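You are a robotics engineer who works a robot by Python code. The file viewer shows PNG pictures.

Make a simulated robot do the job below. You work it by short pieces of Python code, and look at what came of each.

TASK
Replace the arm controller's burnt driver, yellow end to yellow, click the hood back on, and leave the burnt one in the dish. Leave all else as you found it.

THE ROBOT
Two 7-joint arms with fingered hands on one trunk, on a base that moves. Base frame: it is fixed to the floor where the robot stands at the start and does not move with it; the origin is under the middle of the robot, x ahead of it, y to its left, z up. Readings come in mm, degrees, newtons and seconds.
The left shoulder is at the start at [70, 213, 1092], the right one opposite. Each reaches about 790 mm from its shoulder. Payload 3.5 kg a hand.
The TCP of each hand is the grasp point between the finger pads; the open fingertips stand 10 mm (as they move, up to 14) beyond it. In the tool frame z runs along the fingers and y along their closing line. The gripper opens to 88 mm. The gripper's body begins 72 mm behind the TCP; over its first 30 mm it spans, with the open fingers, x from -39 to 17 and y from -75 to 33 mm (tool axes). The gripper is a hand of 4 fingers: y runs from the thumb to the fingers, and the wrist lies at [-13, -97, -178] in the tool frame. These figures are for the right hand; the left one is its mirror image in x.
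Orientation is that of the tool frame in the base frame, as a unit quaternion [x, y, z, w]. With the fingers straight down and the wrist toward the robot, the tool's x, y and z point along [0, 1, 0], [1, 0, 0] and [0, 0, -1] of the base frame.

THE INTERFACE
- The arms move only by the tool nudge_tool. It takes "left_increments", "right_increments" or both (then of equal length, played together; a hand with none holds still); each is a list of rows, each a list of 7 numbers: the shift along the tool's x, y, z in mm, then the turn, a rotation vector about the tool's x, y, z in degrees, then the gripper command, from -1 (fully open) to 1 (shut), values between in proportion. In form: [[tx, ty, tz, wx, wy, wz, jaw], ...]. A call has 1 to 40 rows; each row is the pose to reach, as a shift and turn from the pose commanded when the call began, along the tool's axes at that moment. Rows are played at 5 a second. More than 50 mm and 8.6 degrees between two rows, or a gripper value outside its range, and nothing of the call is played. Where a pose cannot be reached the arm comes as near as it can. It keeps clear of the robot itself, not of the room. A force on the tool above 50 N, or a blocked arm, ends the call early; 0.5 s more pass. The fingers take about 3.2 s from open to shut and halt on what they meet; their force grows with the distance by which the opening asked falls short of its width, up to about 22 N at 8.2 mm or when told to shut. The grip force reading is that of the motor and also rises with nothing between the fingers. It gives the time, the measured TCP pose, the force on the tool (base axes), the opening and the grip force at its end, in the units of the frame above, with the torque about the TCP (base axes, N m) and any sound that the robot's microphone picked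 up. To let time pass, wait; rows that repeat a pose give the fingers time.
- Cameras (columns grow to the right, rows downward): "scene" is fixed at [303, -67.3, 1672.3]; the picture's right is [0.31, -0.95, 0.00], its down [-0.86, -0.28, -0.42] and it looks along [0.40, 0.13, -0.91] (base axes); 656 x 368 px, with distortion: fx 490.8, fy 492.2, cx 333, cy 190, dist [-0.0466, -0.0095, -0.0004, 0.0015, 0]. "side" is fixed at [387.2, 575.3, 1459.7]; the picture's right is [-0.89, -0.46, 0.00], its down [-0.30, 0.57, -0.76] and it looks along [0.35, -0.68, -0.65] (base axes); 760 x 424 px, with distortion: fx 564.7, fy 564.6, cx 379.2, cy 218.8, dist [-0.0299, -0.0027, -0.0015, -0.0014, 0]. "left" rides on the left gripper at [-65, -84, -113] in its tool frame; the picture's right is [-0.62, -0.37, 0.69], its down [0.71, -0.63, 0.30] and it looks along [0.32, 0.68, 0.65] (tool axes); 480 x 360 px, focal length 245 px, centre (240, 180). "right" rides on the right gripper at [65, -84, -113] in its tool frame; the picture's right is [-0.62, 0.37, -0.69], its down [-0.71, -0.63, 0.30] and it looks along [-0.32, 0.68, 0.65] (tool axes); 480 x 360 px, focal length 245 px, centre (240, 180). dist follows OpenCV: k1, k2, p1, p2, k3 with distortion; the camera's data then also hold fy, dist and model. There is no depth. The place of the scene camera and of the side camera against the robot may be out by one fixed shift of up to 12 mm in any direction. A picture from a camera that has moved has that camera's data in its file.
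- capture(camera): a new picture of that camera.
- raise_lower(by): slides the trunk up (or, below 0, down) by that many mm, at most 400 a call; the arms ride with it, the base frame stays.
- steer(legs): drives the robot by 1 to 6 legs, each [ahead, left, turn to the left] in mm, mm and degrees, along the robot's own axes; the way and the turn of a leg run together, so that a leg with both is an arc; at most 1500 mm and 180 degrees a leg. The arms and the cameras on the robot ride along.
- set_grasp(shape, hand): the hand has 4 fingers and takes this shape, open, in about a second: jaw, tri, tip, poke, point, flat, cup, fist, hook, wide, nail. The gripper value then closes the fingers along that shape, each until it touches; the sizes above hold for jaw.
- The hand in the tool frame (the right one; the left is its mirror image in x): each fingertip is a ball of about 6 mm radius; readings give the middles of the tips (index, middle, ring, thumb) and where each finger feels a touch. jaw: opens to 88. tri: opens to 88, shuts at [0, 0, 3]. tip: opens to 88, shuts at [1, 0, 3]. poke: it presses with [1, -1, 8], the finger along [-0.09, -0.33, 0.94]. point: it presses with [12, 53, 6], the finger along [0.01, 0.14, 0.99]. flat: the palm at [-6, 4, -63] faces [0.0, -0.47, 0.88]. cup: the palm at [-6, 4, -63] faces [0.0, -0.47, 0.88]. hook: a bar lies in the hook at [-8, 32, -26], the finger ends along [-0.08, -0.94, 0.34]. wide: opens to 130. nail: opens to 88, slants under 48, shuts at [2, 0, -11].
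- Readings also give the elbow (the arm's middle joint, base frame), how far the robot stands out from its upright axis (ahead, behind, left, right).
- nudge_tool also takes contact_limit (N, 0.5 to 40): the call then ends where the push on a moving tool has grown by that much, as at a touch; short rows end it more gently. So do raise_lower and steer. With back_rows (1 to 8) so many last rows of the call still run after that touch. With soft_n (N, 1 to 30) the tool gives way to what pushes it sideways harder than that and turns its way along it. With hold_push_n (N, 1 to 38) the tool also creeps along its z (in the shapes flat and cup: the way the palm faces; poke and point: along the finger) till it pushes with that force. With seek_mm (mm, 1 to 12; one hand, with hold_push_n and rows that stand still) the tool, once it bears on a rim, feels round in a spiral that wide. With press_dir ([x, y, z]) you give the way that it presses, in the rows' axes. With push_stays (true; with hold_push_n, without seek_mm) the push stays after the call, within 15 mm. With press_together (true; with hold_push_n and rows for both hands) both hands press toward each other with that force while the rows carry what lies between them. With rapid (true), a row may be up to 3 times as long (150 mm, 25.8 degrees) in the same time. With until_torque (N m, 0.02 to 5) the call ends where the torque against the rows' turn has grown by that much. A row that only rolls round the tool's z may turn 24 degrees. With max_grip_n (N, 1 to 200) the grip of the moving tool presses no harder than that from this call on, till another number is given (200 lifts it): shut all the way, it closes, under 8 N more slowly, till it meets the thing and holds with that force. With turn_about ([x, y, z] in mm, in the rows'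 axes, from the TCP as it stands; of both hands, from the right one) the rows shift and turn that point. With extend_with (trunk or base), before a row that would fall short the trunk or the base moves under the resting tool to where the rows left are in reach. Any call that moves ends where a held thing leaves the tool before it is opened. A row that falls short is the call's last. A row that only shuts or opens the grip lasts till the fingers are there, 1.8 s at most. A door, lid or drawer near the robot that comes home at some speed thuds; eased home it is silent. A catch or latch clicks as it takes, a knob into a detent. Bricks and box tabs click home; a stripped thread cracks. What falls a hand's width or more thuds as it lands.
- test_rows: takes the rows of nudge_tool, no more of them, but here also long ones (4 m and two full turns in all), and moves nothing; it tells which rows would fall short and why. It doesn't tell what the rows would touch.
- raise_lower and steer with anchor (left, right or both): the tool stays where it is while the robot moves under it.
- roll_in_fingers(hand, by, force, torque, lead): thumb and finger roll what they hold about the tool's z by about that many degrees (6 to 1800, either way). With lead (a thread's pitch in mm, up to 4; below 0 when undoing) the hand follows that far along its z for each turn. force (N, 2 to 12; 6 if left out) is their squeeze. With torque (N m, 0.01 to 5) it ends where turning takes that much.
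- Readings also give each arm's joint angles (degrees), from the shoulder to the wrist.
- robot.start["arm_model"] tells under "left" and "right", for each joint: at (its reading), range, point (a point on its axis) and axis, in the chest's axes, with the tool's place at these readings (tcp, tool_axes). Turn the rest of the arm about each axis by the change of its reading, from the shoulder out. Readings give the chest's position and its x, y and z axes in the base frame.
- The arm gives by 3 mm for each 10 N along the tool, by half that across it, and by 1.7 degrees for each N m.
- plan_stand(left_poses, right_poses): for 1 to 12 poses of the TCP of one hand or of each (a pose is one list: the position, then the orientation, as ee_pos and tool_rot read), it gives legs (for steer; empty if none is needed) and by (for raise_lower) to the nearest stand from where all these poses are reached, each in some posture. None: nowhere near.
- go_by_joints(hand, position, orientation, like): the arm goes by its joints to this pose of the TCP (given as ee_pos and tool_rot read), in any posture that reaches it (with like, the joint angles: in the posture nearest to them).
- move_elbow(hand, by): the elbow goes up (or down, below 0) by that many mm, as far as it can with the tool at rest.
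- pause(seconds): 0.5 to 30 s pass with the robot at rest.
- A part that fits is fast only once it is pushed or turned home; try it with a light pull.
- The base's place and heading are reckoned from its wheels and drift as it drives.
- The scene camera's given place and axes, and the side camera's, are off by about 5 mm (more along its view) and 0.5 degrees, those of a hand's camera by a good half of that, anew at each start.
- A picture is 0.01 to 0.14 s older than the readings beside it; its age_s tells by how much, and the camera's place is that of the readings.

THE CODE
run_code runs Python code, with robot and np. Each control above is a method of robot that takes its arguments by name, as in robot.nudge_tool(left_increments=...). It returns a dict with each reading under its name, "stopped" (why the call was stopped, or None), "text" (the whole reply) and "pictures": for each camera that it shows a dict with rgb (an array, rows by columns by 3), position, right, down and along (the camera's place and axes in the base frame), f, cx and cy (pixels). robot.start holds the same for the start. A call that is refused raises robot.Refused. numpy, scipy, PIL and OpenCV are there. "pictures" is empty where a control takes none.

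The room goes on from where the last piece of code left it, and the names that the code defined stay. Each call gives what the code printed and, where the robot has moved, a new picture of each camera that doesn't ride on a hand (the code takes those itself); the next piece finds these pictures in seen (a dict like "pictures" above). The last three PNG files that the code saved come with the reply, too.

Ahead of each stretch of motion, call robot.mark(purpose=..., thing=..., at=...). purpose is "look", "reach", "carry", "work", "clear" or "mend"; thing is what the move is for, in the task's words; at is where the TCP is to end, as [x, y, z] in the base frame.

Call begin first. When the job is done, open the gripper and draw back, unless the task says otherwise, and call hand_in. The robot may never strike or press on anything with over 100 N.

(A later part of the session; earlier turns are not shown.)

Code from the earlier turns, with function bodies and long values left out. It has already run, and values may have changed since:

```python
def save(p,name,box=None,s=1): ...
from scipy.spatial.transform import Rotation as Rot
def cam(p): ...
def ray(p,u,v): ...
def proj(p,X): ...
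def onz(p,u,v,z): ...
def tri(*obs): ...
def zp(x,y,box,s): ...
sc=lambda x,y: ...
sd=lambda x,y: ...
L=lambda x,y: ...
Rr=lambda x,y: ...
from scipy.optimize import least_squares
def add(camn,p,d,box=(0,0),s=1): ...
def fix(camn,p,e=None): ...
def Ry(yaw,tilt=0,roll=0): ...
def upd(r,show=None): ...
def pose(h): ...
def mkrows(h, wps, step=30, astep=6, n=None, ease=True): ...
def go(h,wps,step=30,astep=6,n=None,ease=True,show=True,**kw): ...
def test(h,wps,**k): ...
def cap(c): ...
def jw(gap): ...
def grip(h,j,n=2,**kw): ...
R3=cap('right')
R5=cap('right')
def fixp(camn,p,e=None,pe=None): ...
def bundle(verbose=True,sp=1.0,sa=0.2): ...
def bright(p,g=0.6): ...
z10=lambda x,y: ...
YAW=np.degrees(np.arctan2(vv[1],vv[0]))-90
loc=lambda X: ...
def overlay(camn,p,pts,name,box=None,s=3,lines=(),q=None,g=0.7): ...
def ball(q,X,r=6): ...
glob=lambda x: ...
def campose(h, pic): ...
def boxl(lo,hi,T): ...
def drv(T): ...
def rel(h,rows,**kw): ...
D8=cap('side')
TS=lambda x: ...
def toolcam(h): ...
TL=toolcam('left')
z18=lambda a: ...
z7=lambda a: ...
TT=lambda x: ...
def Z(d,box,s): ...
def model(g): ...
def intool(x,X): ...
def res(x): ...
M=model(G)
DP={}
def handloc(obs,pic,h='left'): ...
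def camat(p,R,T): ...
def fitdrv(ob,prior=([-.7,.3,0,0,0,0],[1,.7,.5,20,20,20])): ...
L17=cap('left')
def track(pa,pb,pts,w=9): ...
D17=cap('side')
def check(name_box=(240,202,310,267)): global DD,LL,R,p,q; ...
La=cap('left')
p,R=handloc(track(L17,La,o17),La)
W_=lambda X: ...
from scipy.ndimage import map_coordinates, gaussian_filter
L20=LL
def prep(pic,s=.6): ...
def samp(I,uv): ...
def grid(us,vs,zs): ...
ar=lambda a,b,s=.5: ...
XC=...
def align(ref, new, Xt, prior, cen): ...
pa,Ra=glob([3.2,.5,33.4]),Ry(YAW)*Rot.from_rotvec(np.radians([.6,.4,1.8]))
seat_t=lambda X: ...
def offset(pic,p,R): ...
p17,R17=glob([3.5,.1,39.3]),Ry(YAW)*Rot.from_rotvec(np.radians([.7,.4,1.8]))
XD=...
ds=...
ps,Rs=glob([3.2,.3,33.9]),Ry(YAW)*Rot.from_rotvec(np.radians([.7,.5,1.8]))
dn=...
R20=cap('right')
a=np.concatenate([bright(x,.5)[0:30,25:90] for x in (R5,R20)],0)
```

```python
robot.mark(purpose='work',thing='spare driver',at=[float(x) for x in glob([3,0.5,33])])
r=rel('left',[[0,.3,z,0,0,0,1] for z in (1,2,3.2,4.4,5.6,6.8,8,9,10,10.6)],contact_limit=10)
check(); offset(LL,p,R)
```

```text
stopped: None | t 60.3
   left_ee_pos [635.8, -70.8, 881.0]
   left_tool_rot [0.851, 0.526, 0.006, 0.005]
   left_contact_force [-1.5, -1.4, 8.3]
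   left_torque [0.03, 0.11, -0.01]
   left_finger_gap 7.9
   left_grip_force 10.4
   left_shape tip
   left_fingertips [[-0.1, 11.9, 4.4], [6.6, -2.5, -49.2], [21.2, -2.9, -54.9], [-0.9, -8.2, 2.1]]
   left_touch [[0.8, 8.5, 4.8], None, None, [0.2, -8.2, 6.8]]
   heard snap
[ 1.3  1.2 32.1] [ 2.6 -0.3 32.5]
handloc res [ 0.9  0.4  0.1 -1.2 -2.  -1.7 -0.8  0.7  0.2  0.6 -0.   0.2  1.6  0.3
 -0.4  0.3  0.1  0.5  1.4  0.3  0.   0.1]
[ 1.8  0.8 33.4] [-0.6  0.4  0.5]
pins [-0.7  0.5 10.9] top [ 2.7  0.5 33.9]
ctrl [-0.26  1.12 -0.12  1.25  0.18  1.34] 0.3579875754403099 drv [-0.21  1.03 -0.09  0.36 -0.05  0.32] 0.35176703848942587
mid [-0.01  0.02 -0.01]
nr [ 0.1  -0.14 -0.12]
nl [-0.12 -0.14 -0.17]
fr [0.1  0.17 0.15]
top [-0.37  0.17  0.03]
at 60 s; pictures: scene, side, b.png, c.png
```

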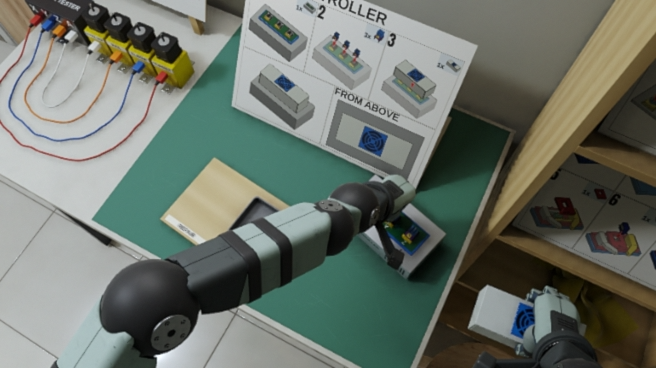

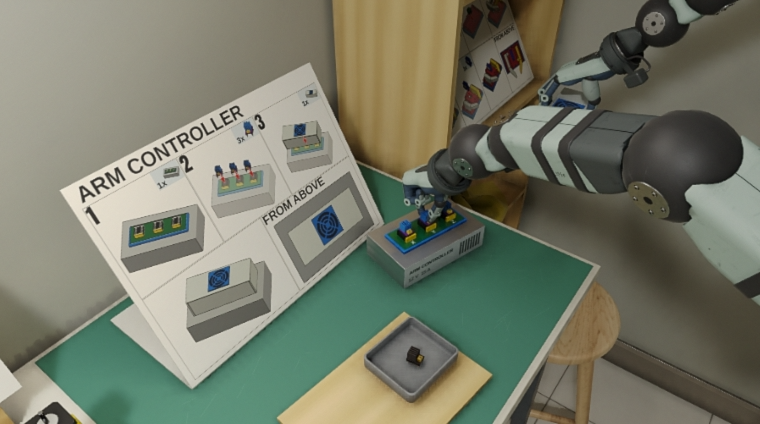

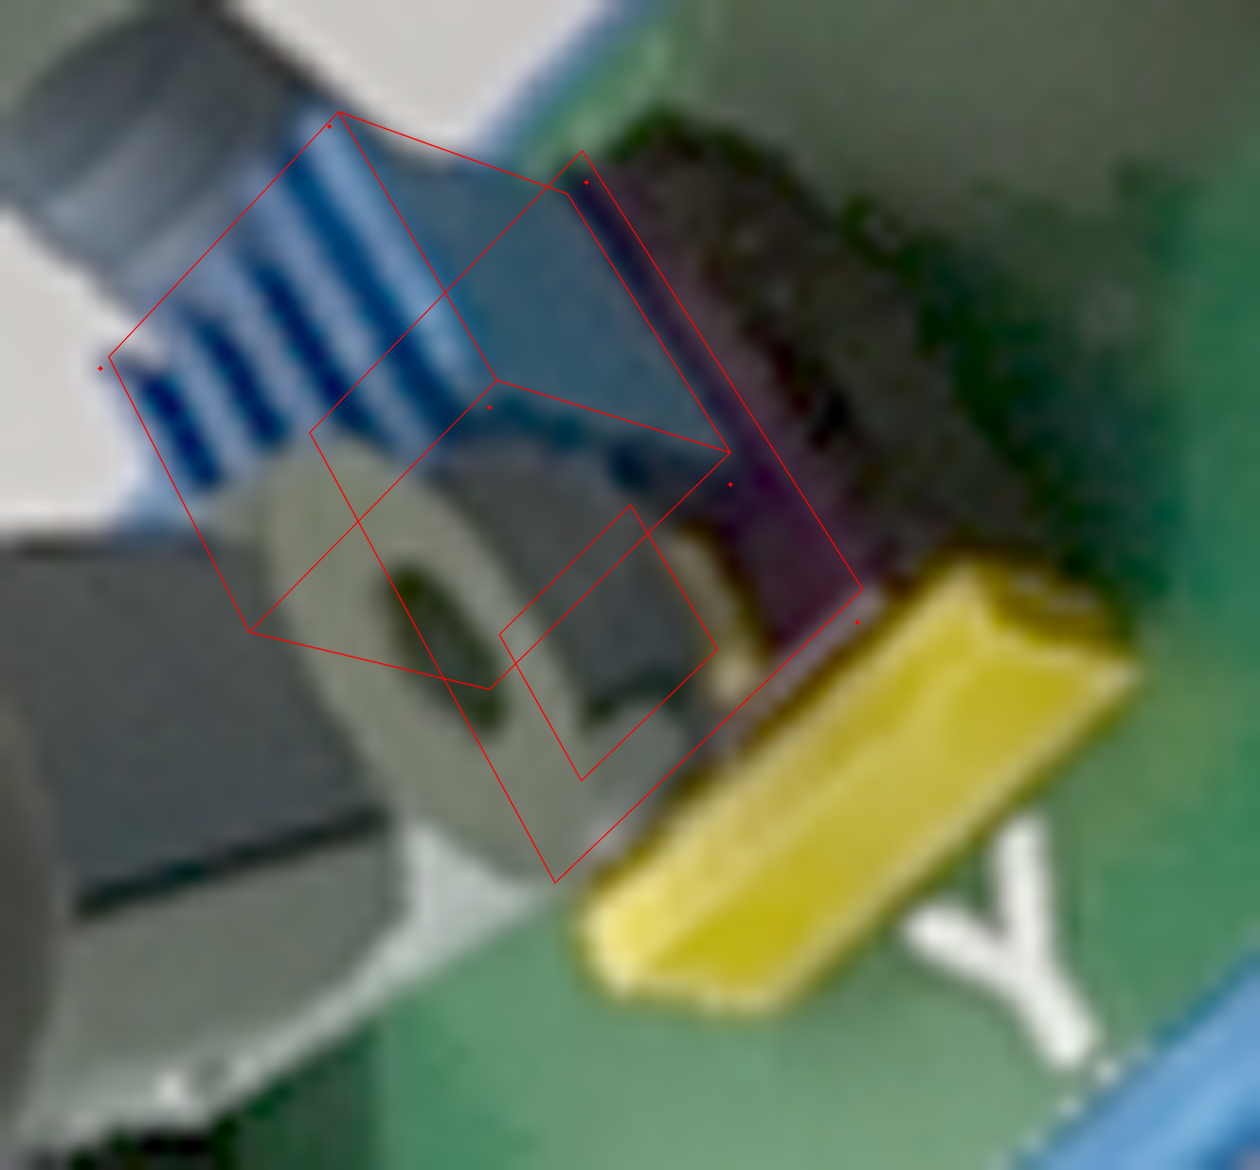

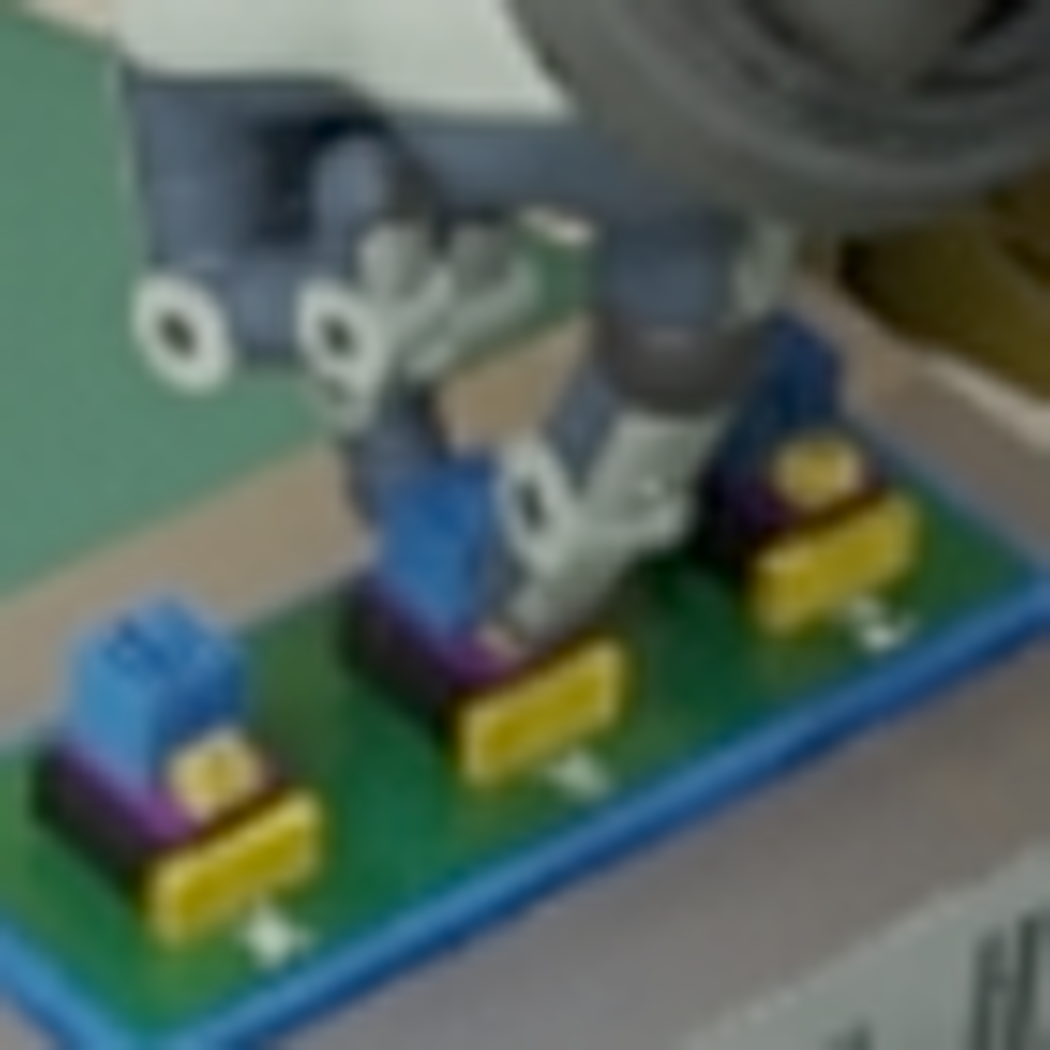

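```python
r=rel('left',[[-.2,0,-z,0,0,0,1] for z in (2,3.8,5,5.6,6.0,6.0,6.0)])
check(); offset(LL,p,R)
```

```text
stopped: None | t 61.8
   left_ee_pos [636.0, -70.9, 881.3]
   left_tool_rot [0.85, 0.526, 0.004, 0.003]
   left_contact_force [0.1, -0.1, 1.8]
   left_mean force [0.02, 0.06, 2.18]
   left_torque [0.02, 0.04, 0.01]
   left_finger_gap 7.7
   left_grip_force 10.1
   left_shape tip
   left_fingertips [[-0.1, 11.9, 4.4], [6.6, -2.5, -49.2], [21.2, -2.9, -54.9], [-0.9, -8.2, 2.1]]
   left_touch [[-0.2, 8.5, 3.7], None, None, [0.4, -7.6, 6.6]]
[ 1.5  1.2 32.4] [ 1.6  0.7 33.3]
handloc res [ 1.1  0.4 -0.  -1.1 -1.9 -1.5 -0.8  0.6  0.4  0.4 -0.2  0.3  1.3  0.1
 -0.3  0.3  0.4 -0.4  1.3  0.3  0.   0.1]
[ 2.   0.8 33.9] [-0.4  0.3  0.5]
pins [-0.7  0.5 11.4] top [ 2.9  0.5 34.4]
ctrl [-0.21  0.94  0.22  0.92  0.2   1.31] 0.3409731550283066 drv [-0.31  0.8   0.01  0.11  0.6   0.26] 0.3017259007882606
mid [-0.02  0.09  0.21]
nr [ 0.09 -0.06  0.05]
nl [-0.14 -0.07  0.13]
fr [0.09 0.25 0.3 ]
top [-0.35 -0.01  0.26]
at 62 s; pictures: scene, side, b.png, c.png
```

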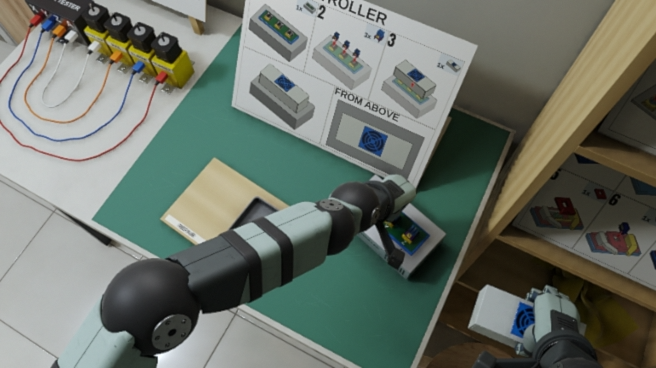

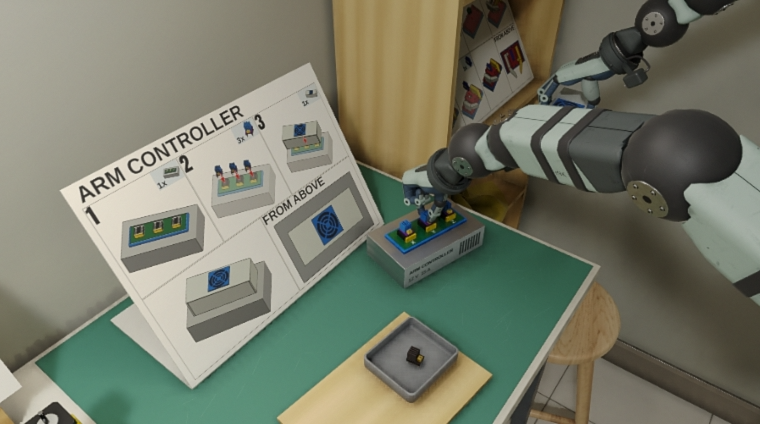

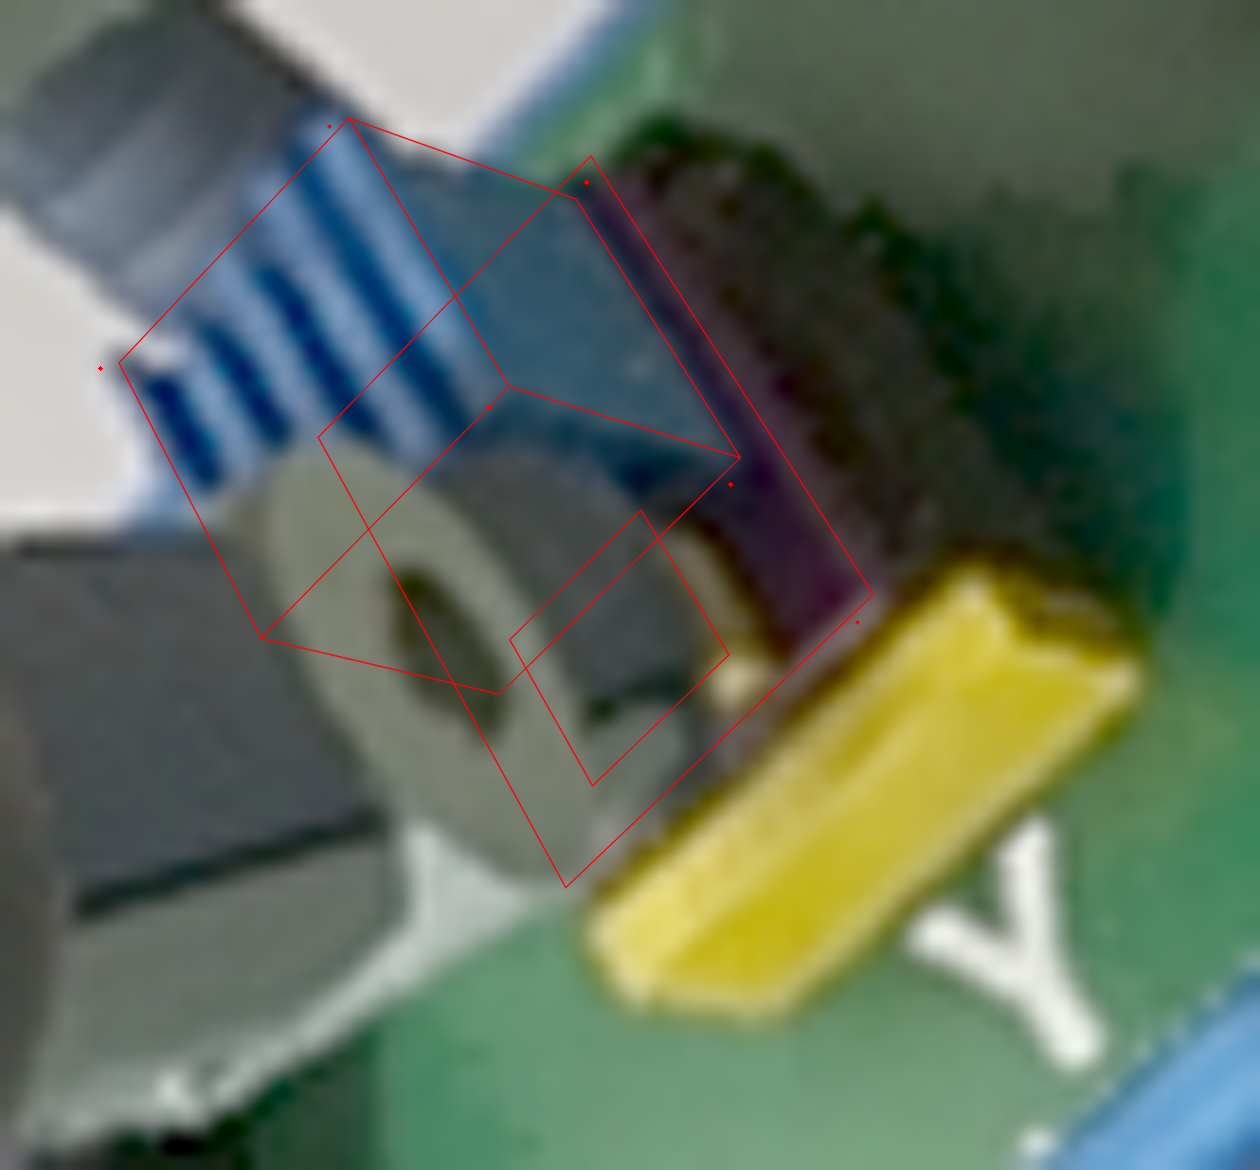

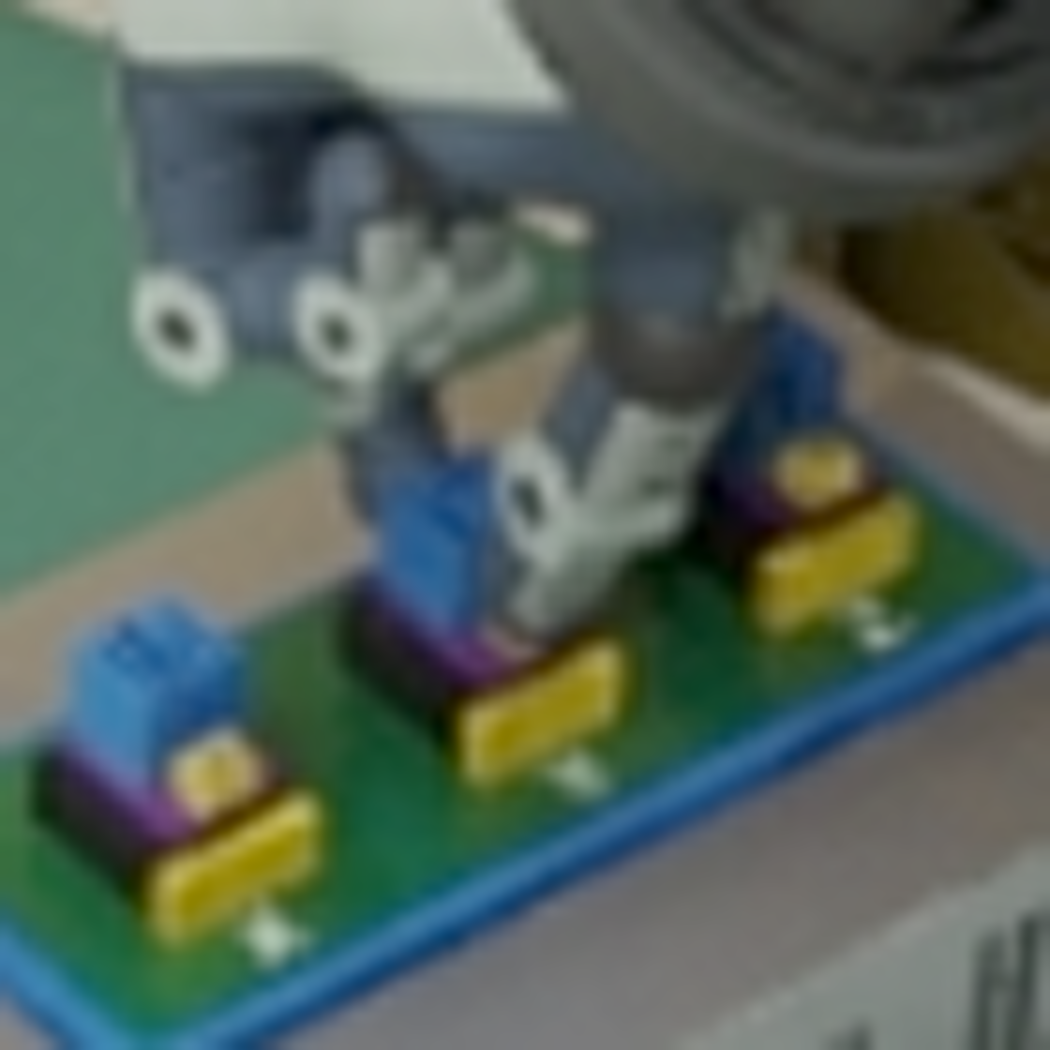

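```python
r=rel('left',[[0,0,-z,0,0,0,1] for z in (1,1.8,2.4,2.4,2.4,2.4)])
check(); offset(LL,p,R)
```

```text
stopped: None | t 63.1
   left_ee_pos [635.7, -70.9, 881.4]
   left_tool_rot [0.85, 0.526, 0.004, 0.003]
   left_contact_force [1.5, -0.9, -3.0]
   left_mean force [1.07, -1.87, -1.86]
   left_torque [0.01, -0.02, 0.03]
   left_finger_gap 8.8
   left_grip_force 9.8
   left_shape tip
   left_fingertips [[0.1, 11.0, 4.3], [6.6, -2.5, -49.2], [21.2, -2.9, -54.9], [-0.9, -8.2, 2.1]]
   left_touch [[0.1, 9.7, 4.4], None, None, [1.4, -8.2, 7.6]]
[ 1.3  1.  32.5] [ 1.3  0.5 33.3]
handloc res [ 0.7  0.8  0.1 -0.9 -1.9 -1.5 -1.   0.7  0.2  0.5  0.1 -0.   1.6  0.2
 -0.2 -0.   0.5 -0.4  1.2  0.4  0.   0.2]
[ 1.7  0.7 33.9] [-0.4  0.3  0.5]
pins [-0.9  0.4 11.4] top [ 2.6  0.4 34.4]
ctrl [-0.08  1.22  0.28  0.96  0.2   1.3 ] 0.3068474752681297 drv [-0.12  1.3   0.24 -0.7   0.83  1.08] 0.3261637981133832
mid [0.48 0.28 0.  ]
nr [ 0.51  0.25 -0.32]
nl [ 0.46  0.25 -0.19]
fr [0.5  0.31 0.19]
top [-0.19  0.05  0.08]
at 63 s; pictures: scene, side, b.png, c.png
```

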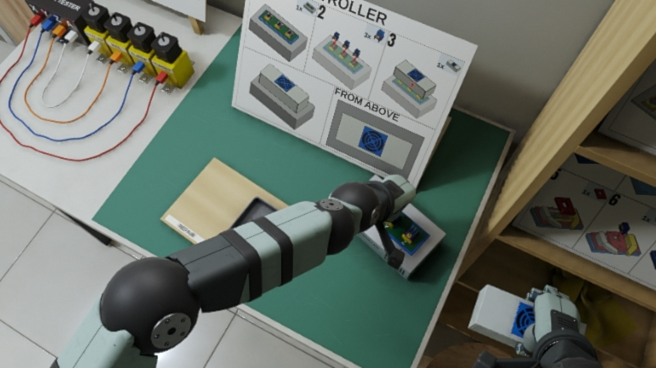

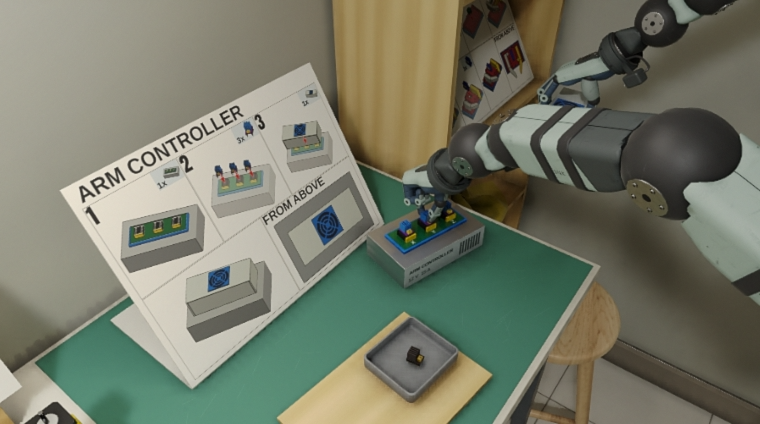

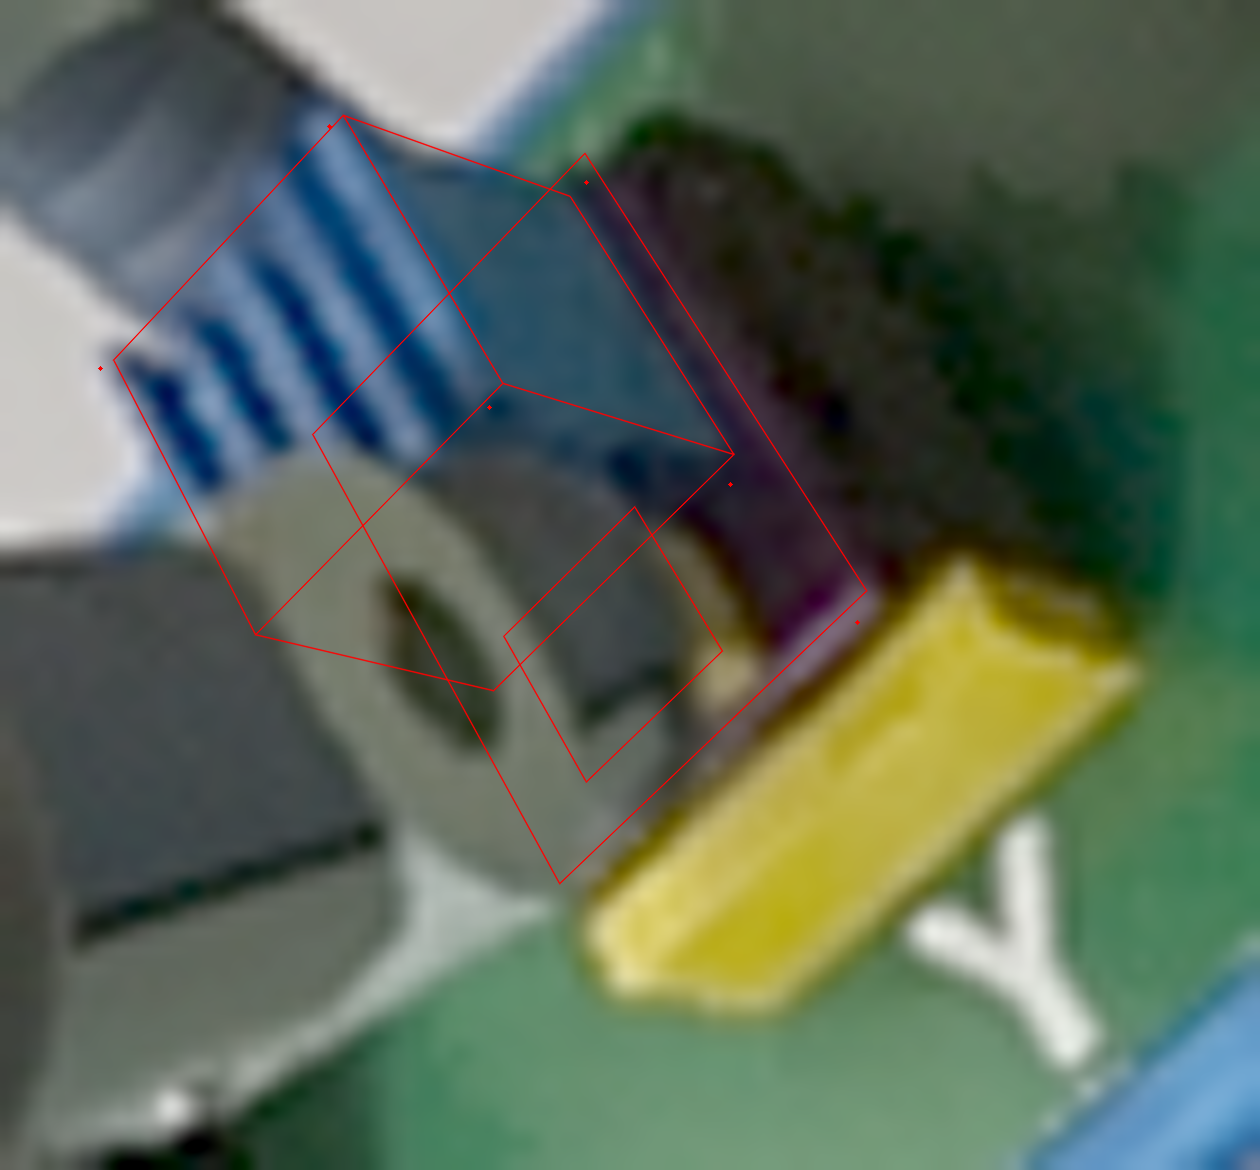

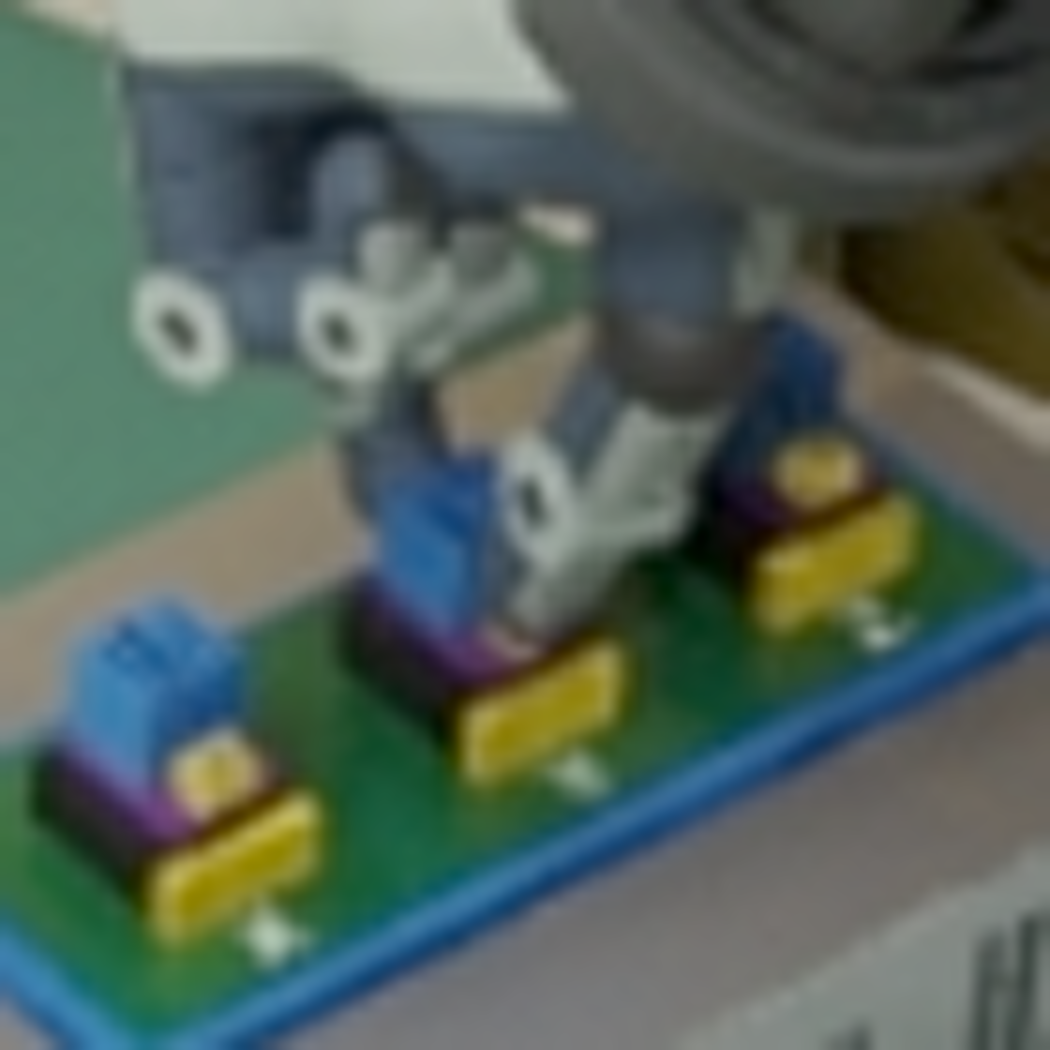

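```python
robot.mark(purpose='clear',thing='spare driver',at=[480,200,1020])
r=rel('left',[[0,.3,1.3,0,0,0,1],[0,.3,1.3,0,0,0,jw(24)]])
if 'heard' not in r and r['left_finger_gap']>19:
    r=rel('left',[[0,0,-z,0,0,0,jw(24)] for z in (4,12,23,33)])
    L21=cap('left')
    save(bright(L21),'b.png',(265,170,385,280),10)
    D21=cap('side');save(bright(D21,.7),'c.png',(395,180,465,250),15)
```

```text
stopped: None | t 64.8
   left_ee_pos [635.7, -70.5, 881.5]
   left_tool_rot [0.85, 0.526, 0.005, 0.004]
   left_contact_force [0.2, -0.7, 0.5]
   left_torque [0.0, 0.01, 0.01]
   left_finger_gap 26.1
   left_grip_force 0.1
   left_shape tip
   left_fingertips [[-0.3, 18.3, 3.0], [6.9, -3.1, -41.7], [20.6, -5.8, -47.0], [-0.8, -18.7, 2.2]]
stopped: None | t 66.0
   left_ee_pos [635.8, -70.1, 913.9]
   left_tool_rot [0.85, 0.526, 0.005, 0.004]
   left_contact_force [-0.7, -0.2, 0.4]
   left_torque [0.0, 0.01, -0.03]
   left_finger_gap 26.2
   left_grip_force 0.1
   left_shape tip
   left_fingertips [[-0.3, 18.3, 3.0], [7.3, -3.1, -39.9], [20.8, -5.9, -45.7], [-0.8, -18.7, 2.2]]
at 66 s; pictures: scene, side, b.png, c.png
```

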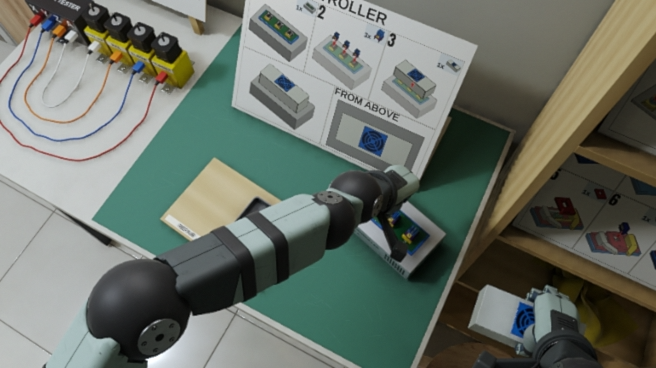

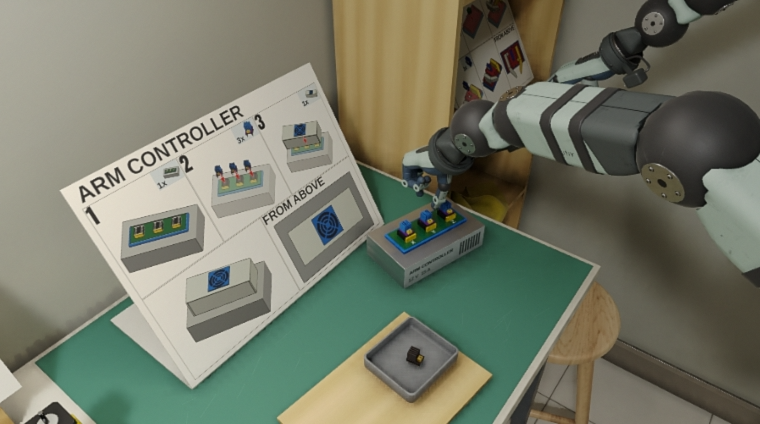

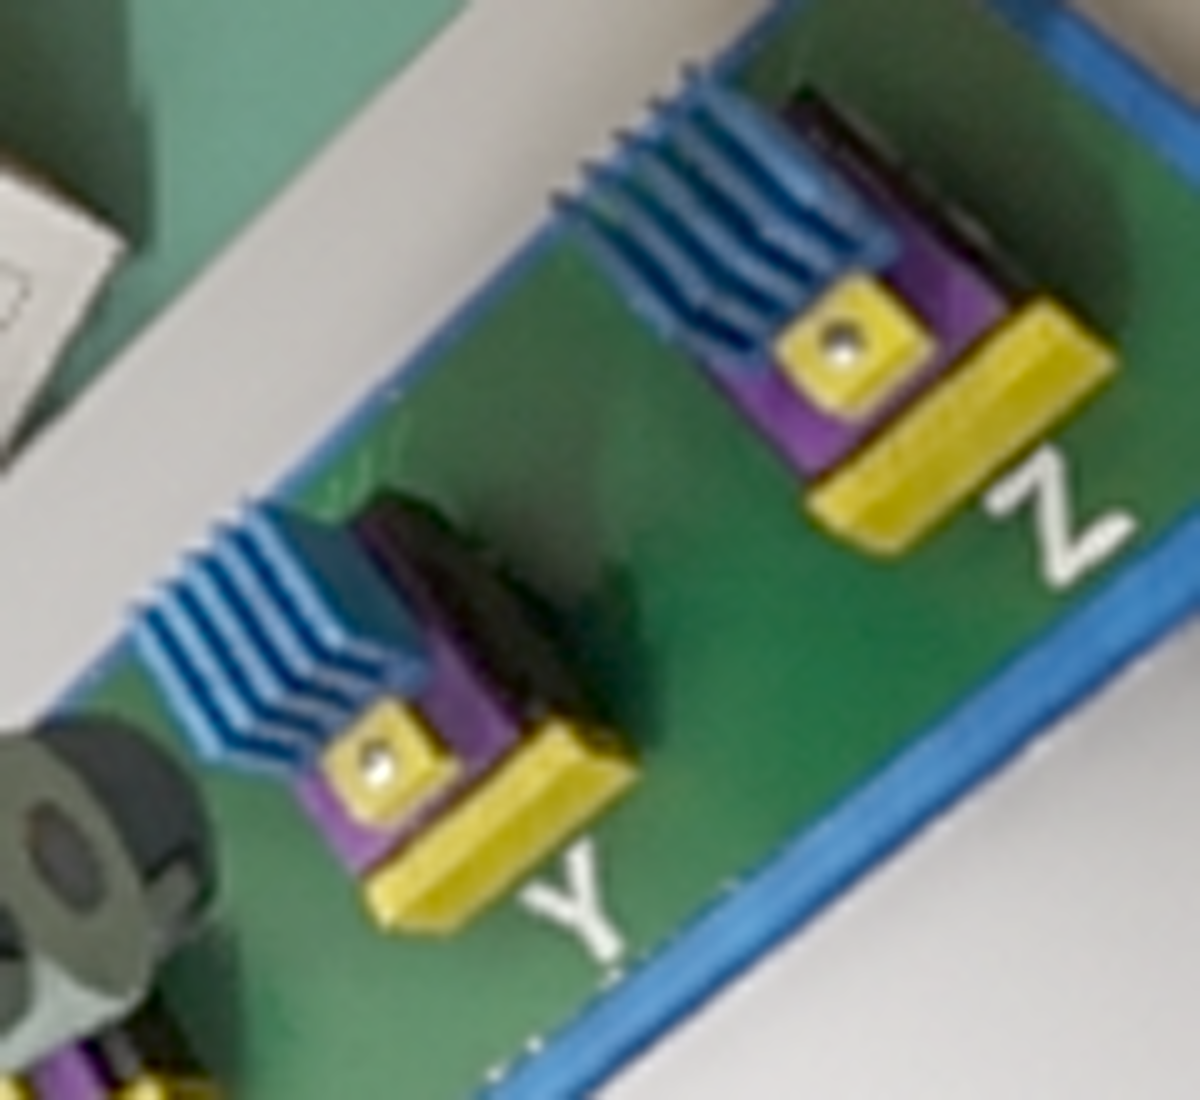

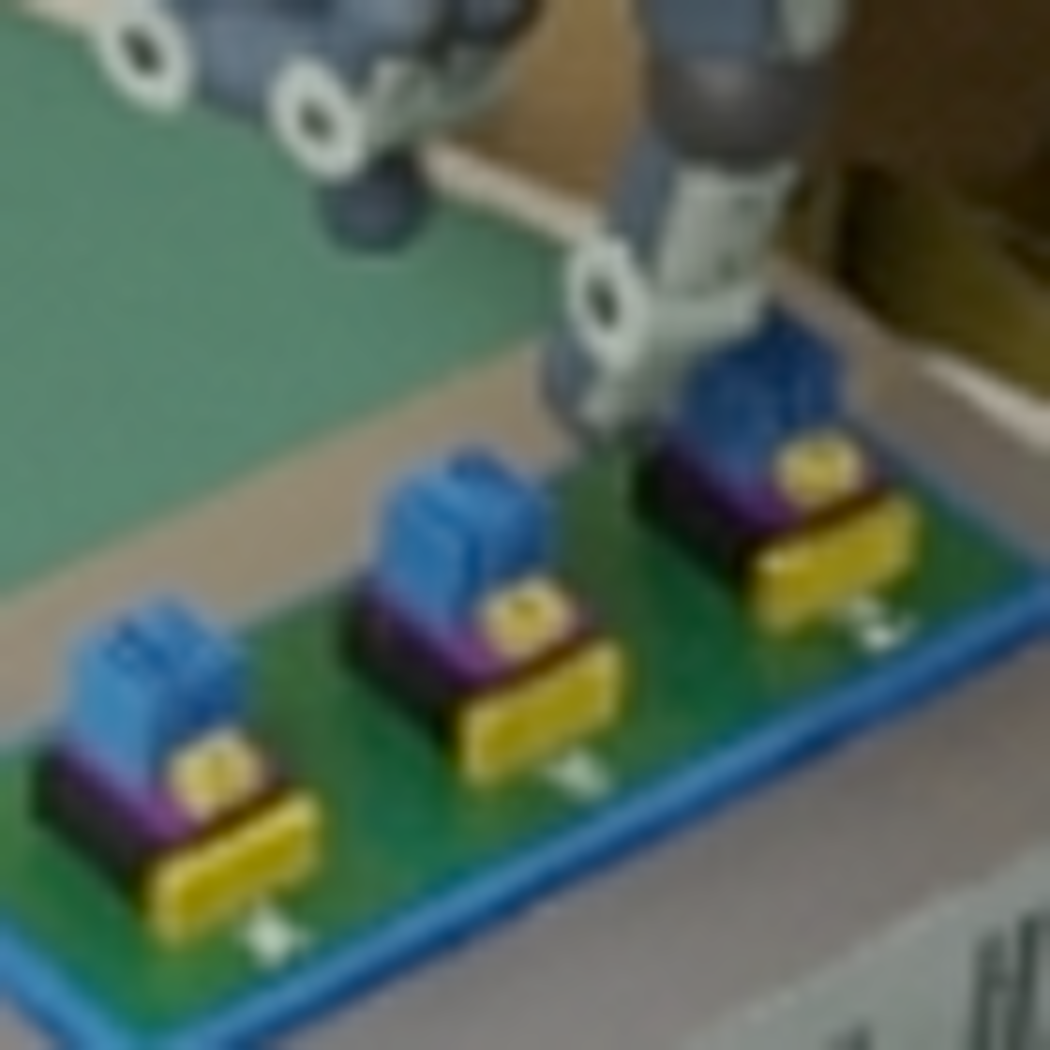

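```python
p,R=pose('left')
w=[(p+[-25,35,35],None,jw(60)),((480,200,1020),Ry(-18),-1)]
test('left',w)
r=go('left',w,step=28,max_grip_n=200)
R22=cap('right'); save(R22,'a.png',(80,80,330,345),4.5); save(R3,'b.png',(80,80,330,345),4.5)
L22=cap('left'); save(L22,'c.png',None,2.5)
print({k:v for k,v in r.items() if k.startswith('right')})
```

```text
every row is in reach
left fingertips at the last pose, as now bent (base frame): [[498.0, 194.0, 1018.0], [480.0, 207.0, 1061.0], [482.0, 221.0, 1067.0], [463.0, 205.0, 1019.0]]
stopped: None | t 69.9
   left_ee_pos [480.9, 201.8, 1024.1]
   left_tool_rot [0.811, 0.585, -0.001, 0.001]
   left_contact_force [-0.2, 0.1, 0.1]
   left_torque [-0.02, -0.02, 0.0]
   left_finger_gap 85.4
   left_grip_force 0.0
   left_shape tip
   left_fingertips [[-0.8, 47.4, 2.5], [7.3, -3.1, -39.9], [20.8, -5.9, -45.7], [0.2, -49.9, 1.5]]
{'right_ee_pos': [486.6, -287.0, 984.5], 'right_tool_rot': [0.738, 0.675, 0.0, -0.001], 'right_contact_force': [0.3, 0.4, -1.3], 'right_torque': [-0.01, 0.03, 0.01], 'right_finger_gap': 46.4, 'right_grip_force': 22.0, 'right_shape': 'jaw', 'right_fingertips': [[4.6, 33.5, 3.2], [-9.1, 33.9, 3.3], [-23.1, 33.4, -1.0], [0.1, -31.2, 1.8]], 'right_touch': [[5.4, 30.6, 3.2], [-10.1, 30.5, 3.1], [-23.6, 29.8, -0.4], [-0.1, -26.8, 1.5]], 'right_joint angles': [165.9, 26.6, 5.0, 122.2, 23.3, -3.2, -15.9], 'right_elbow': [162.5, -344.5, 1342.8]}
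at 70 s; pictures: scene, side, a.png, b.png, c.png
```

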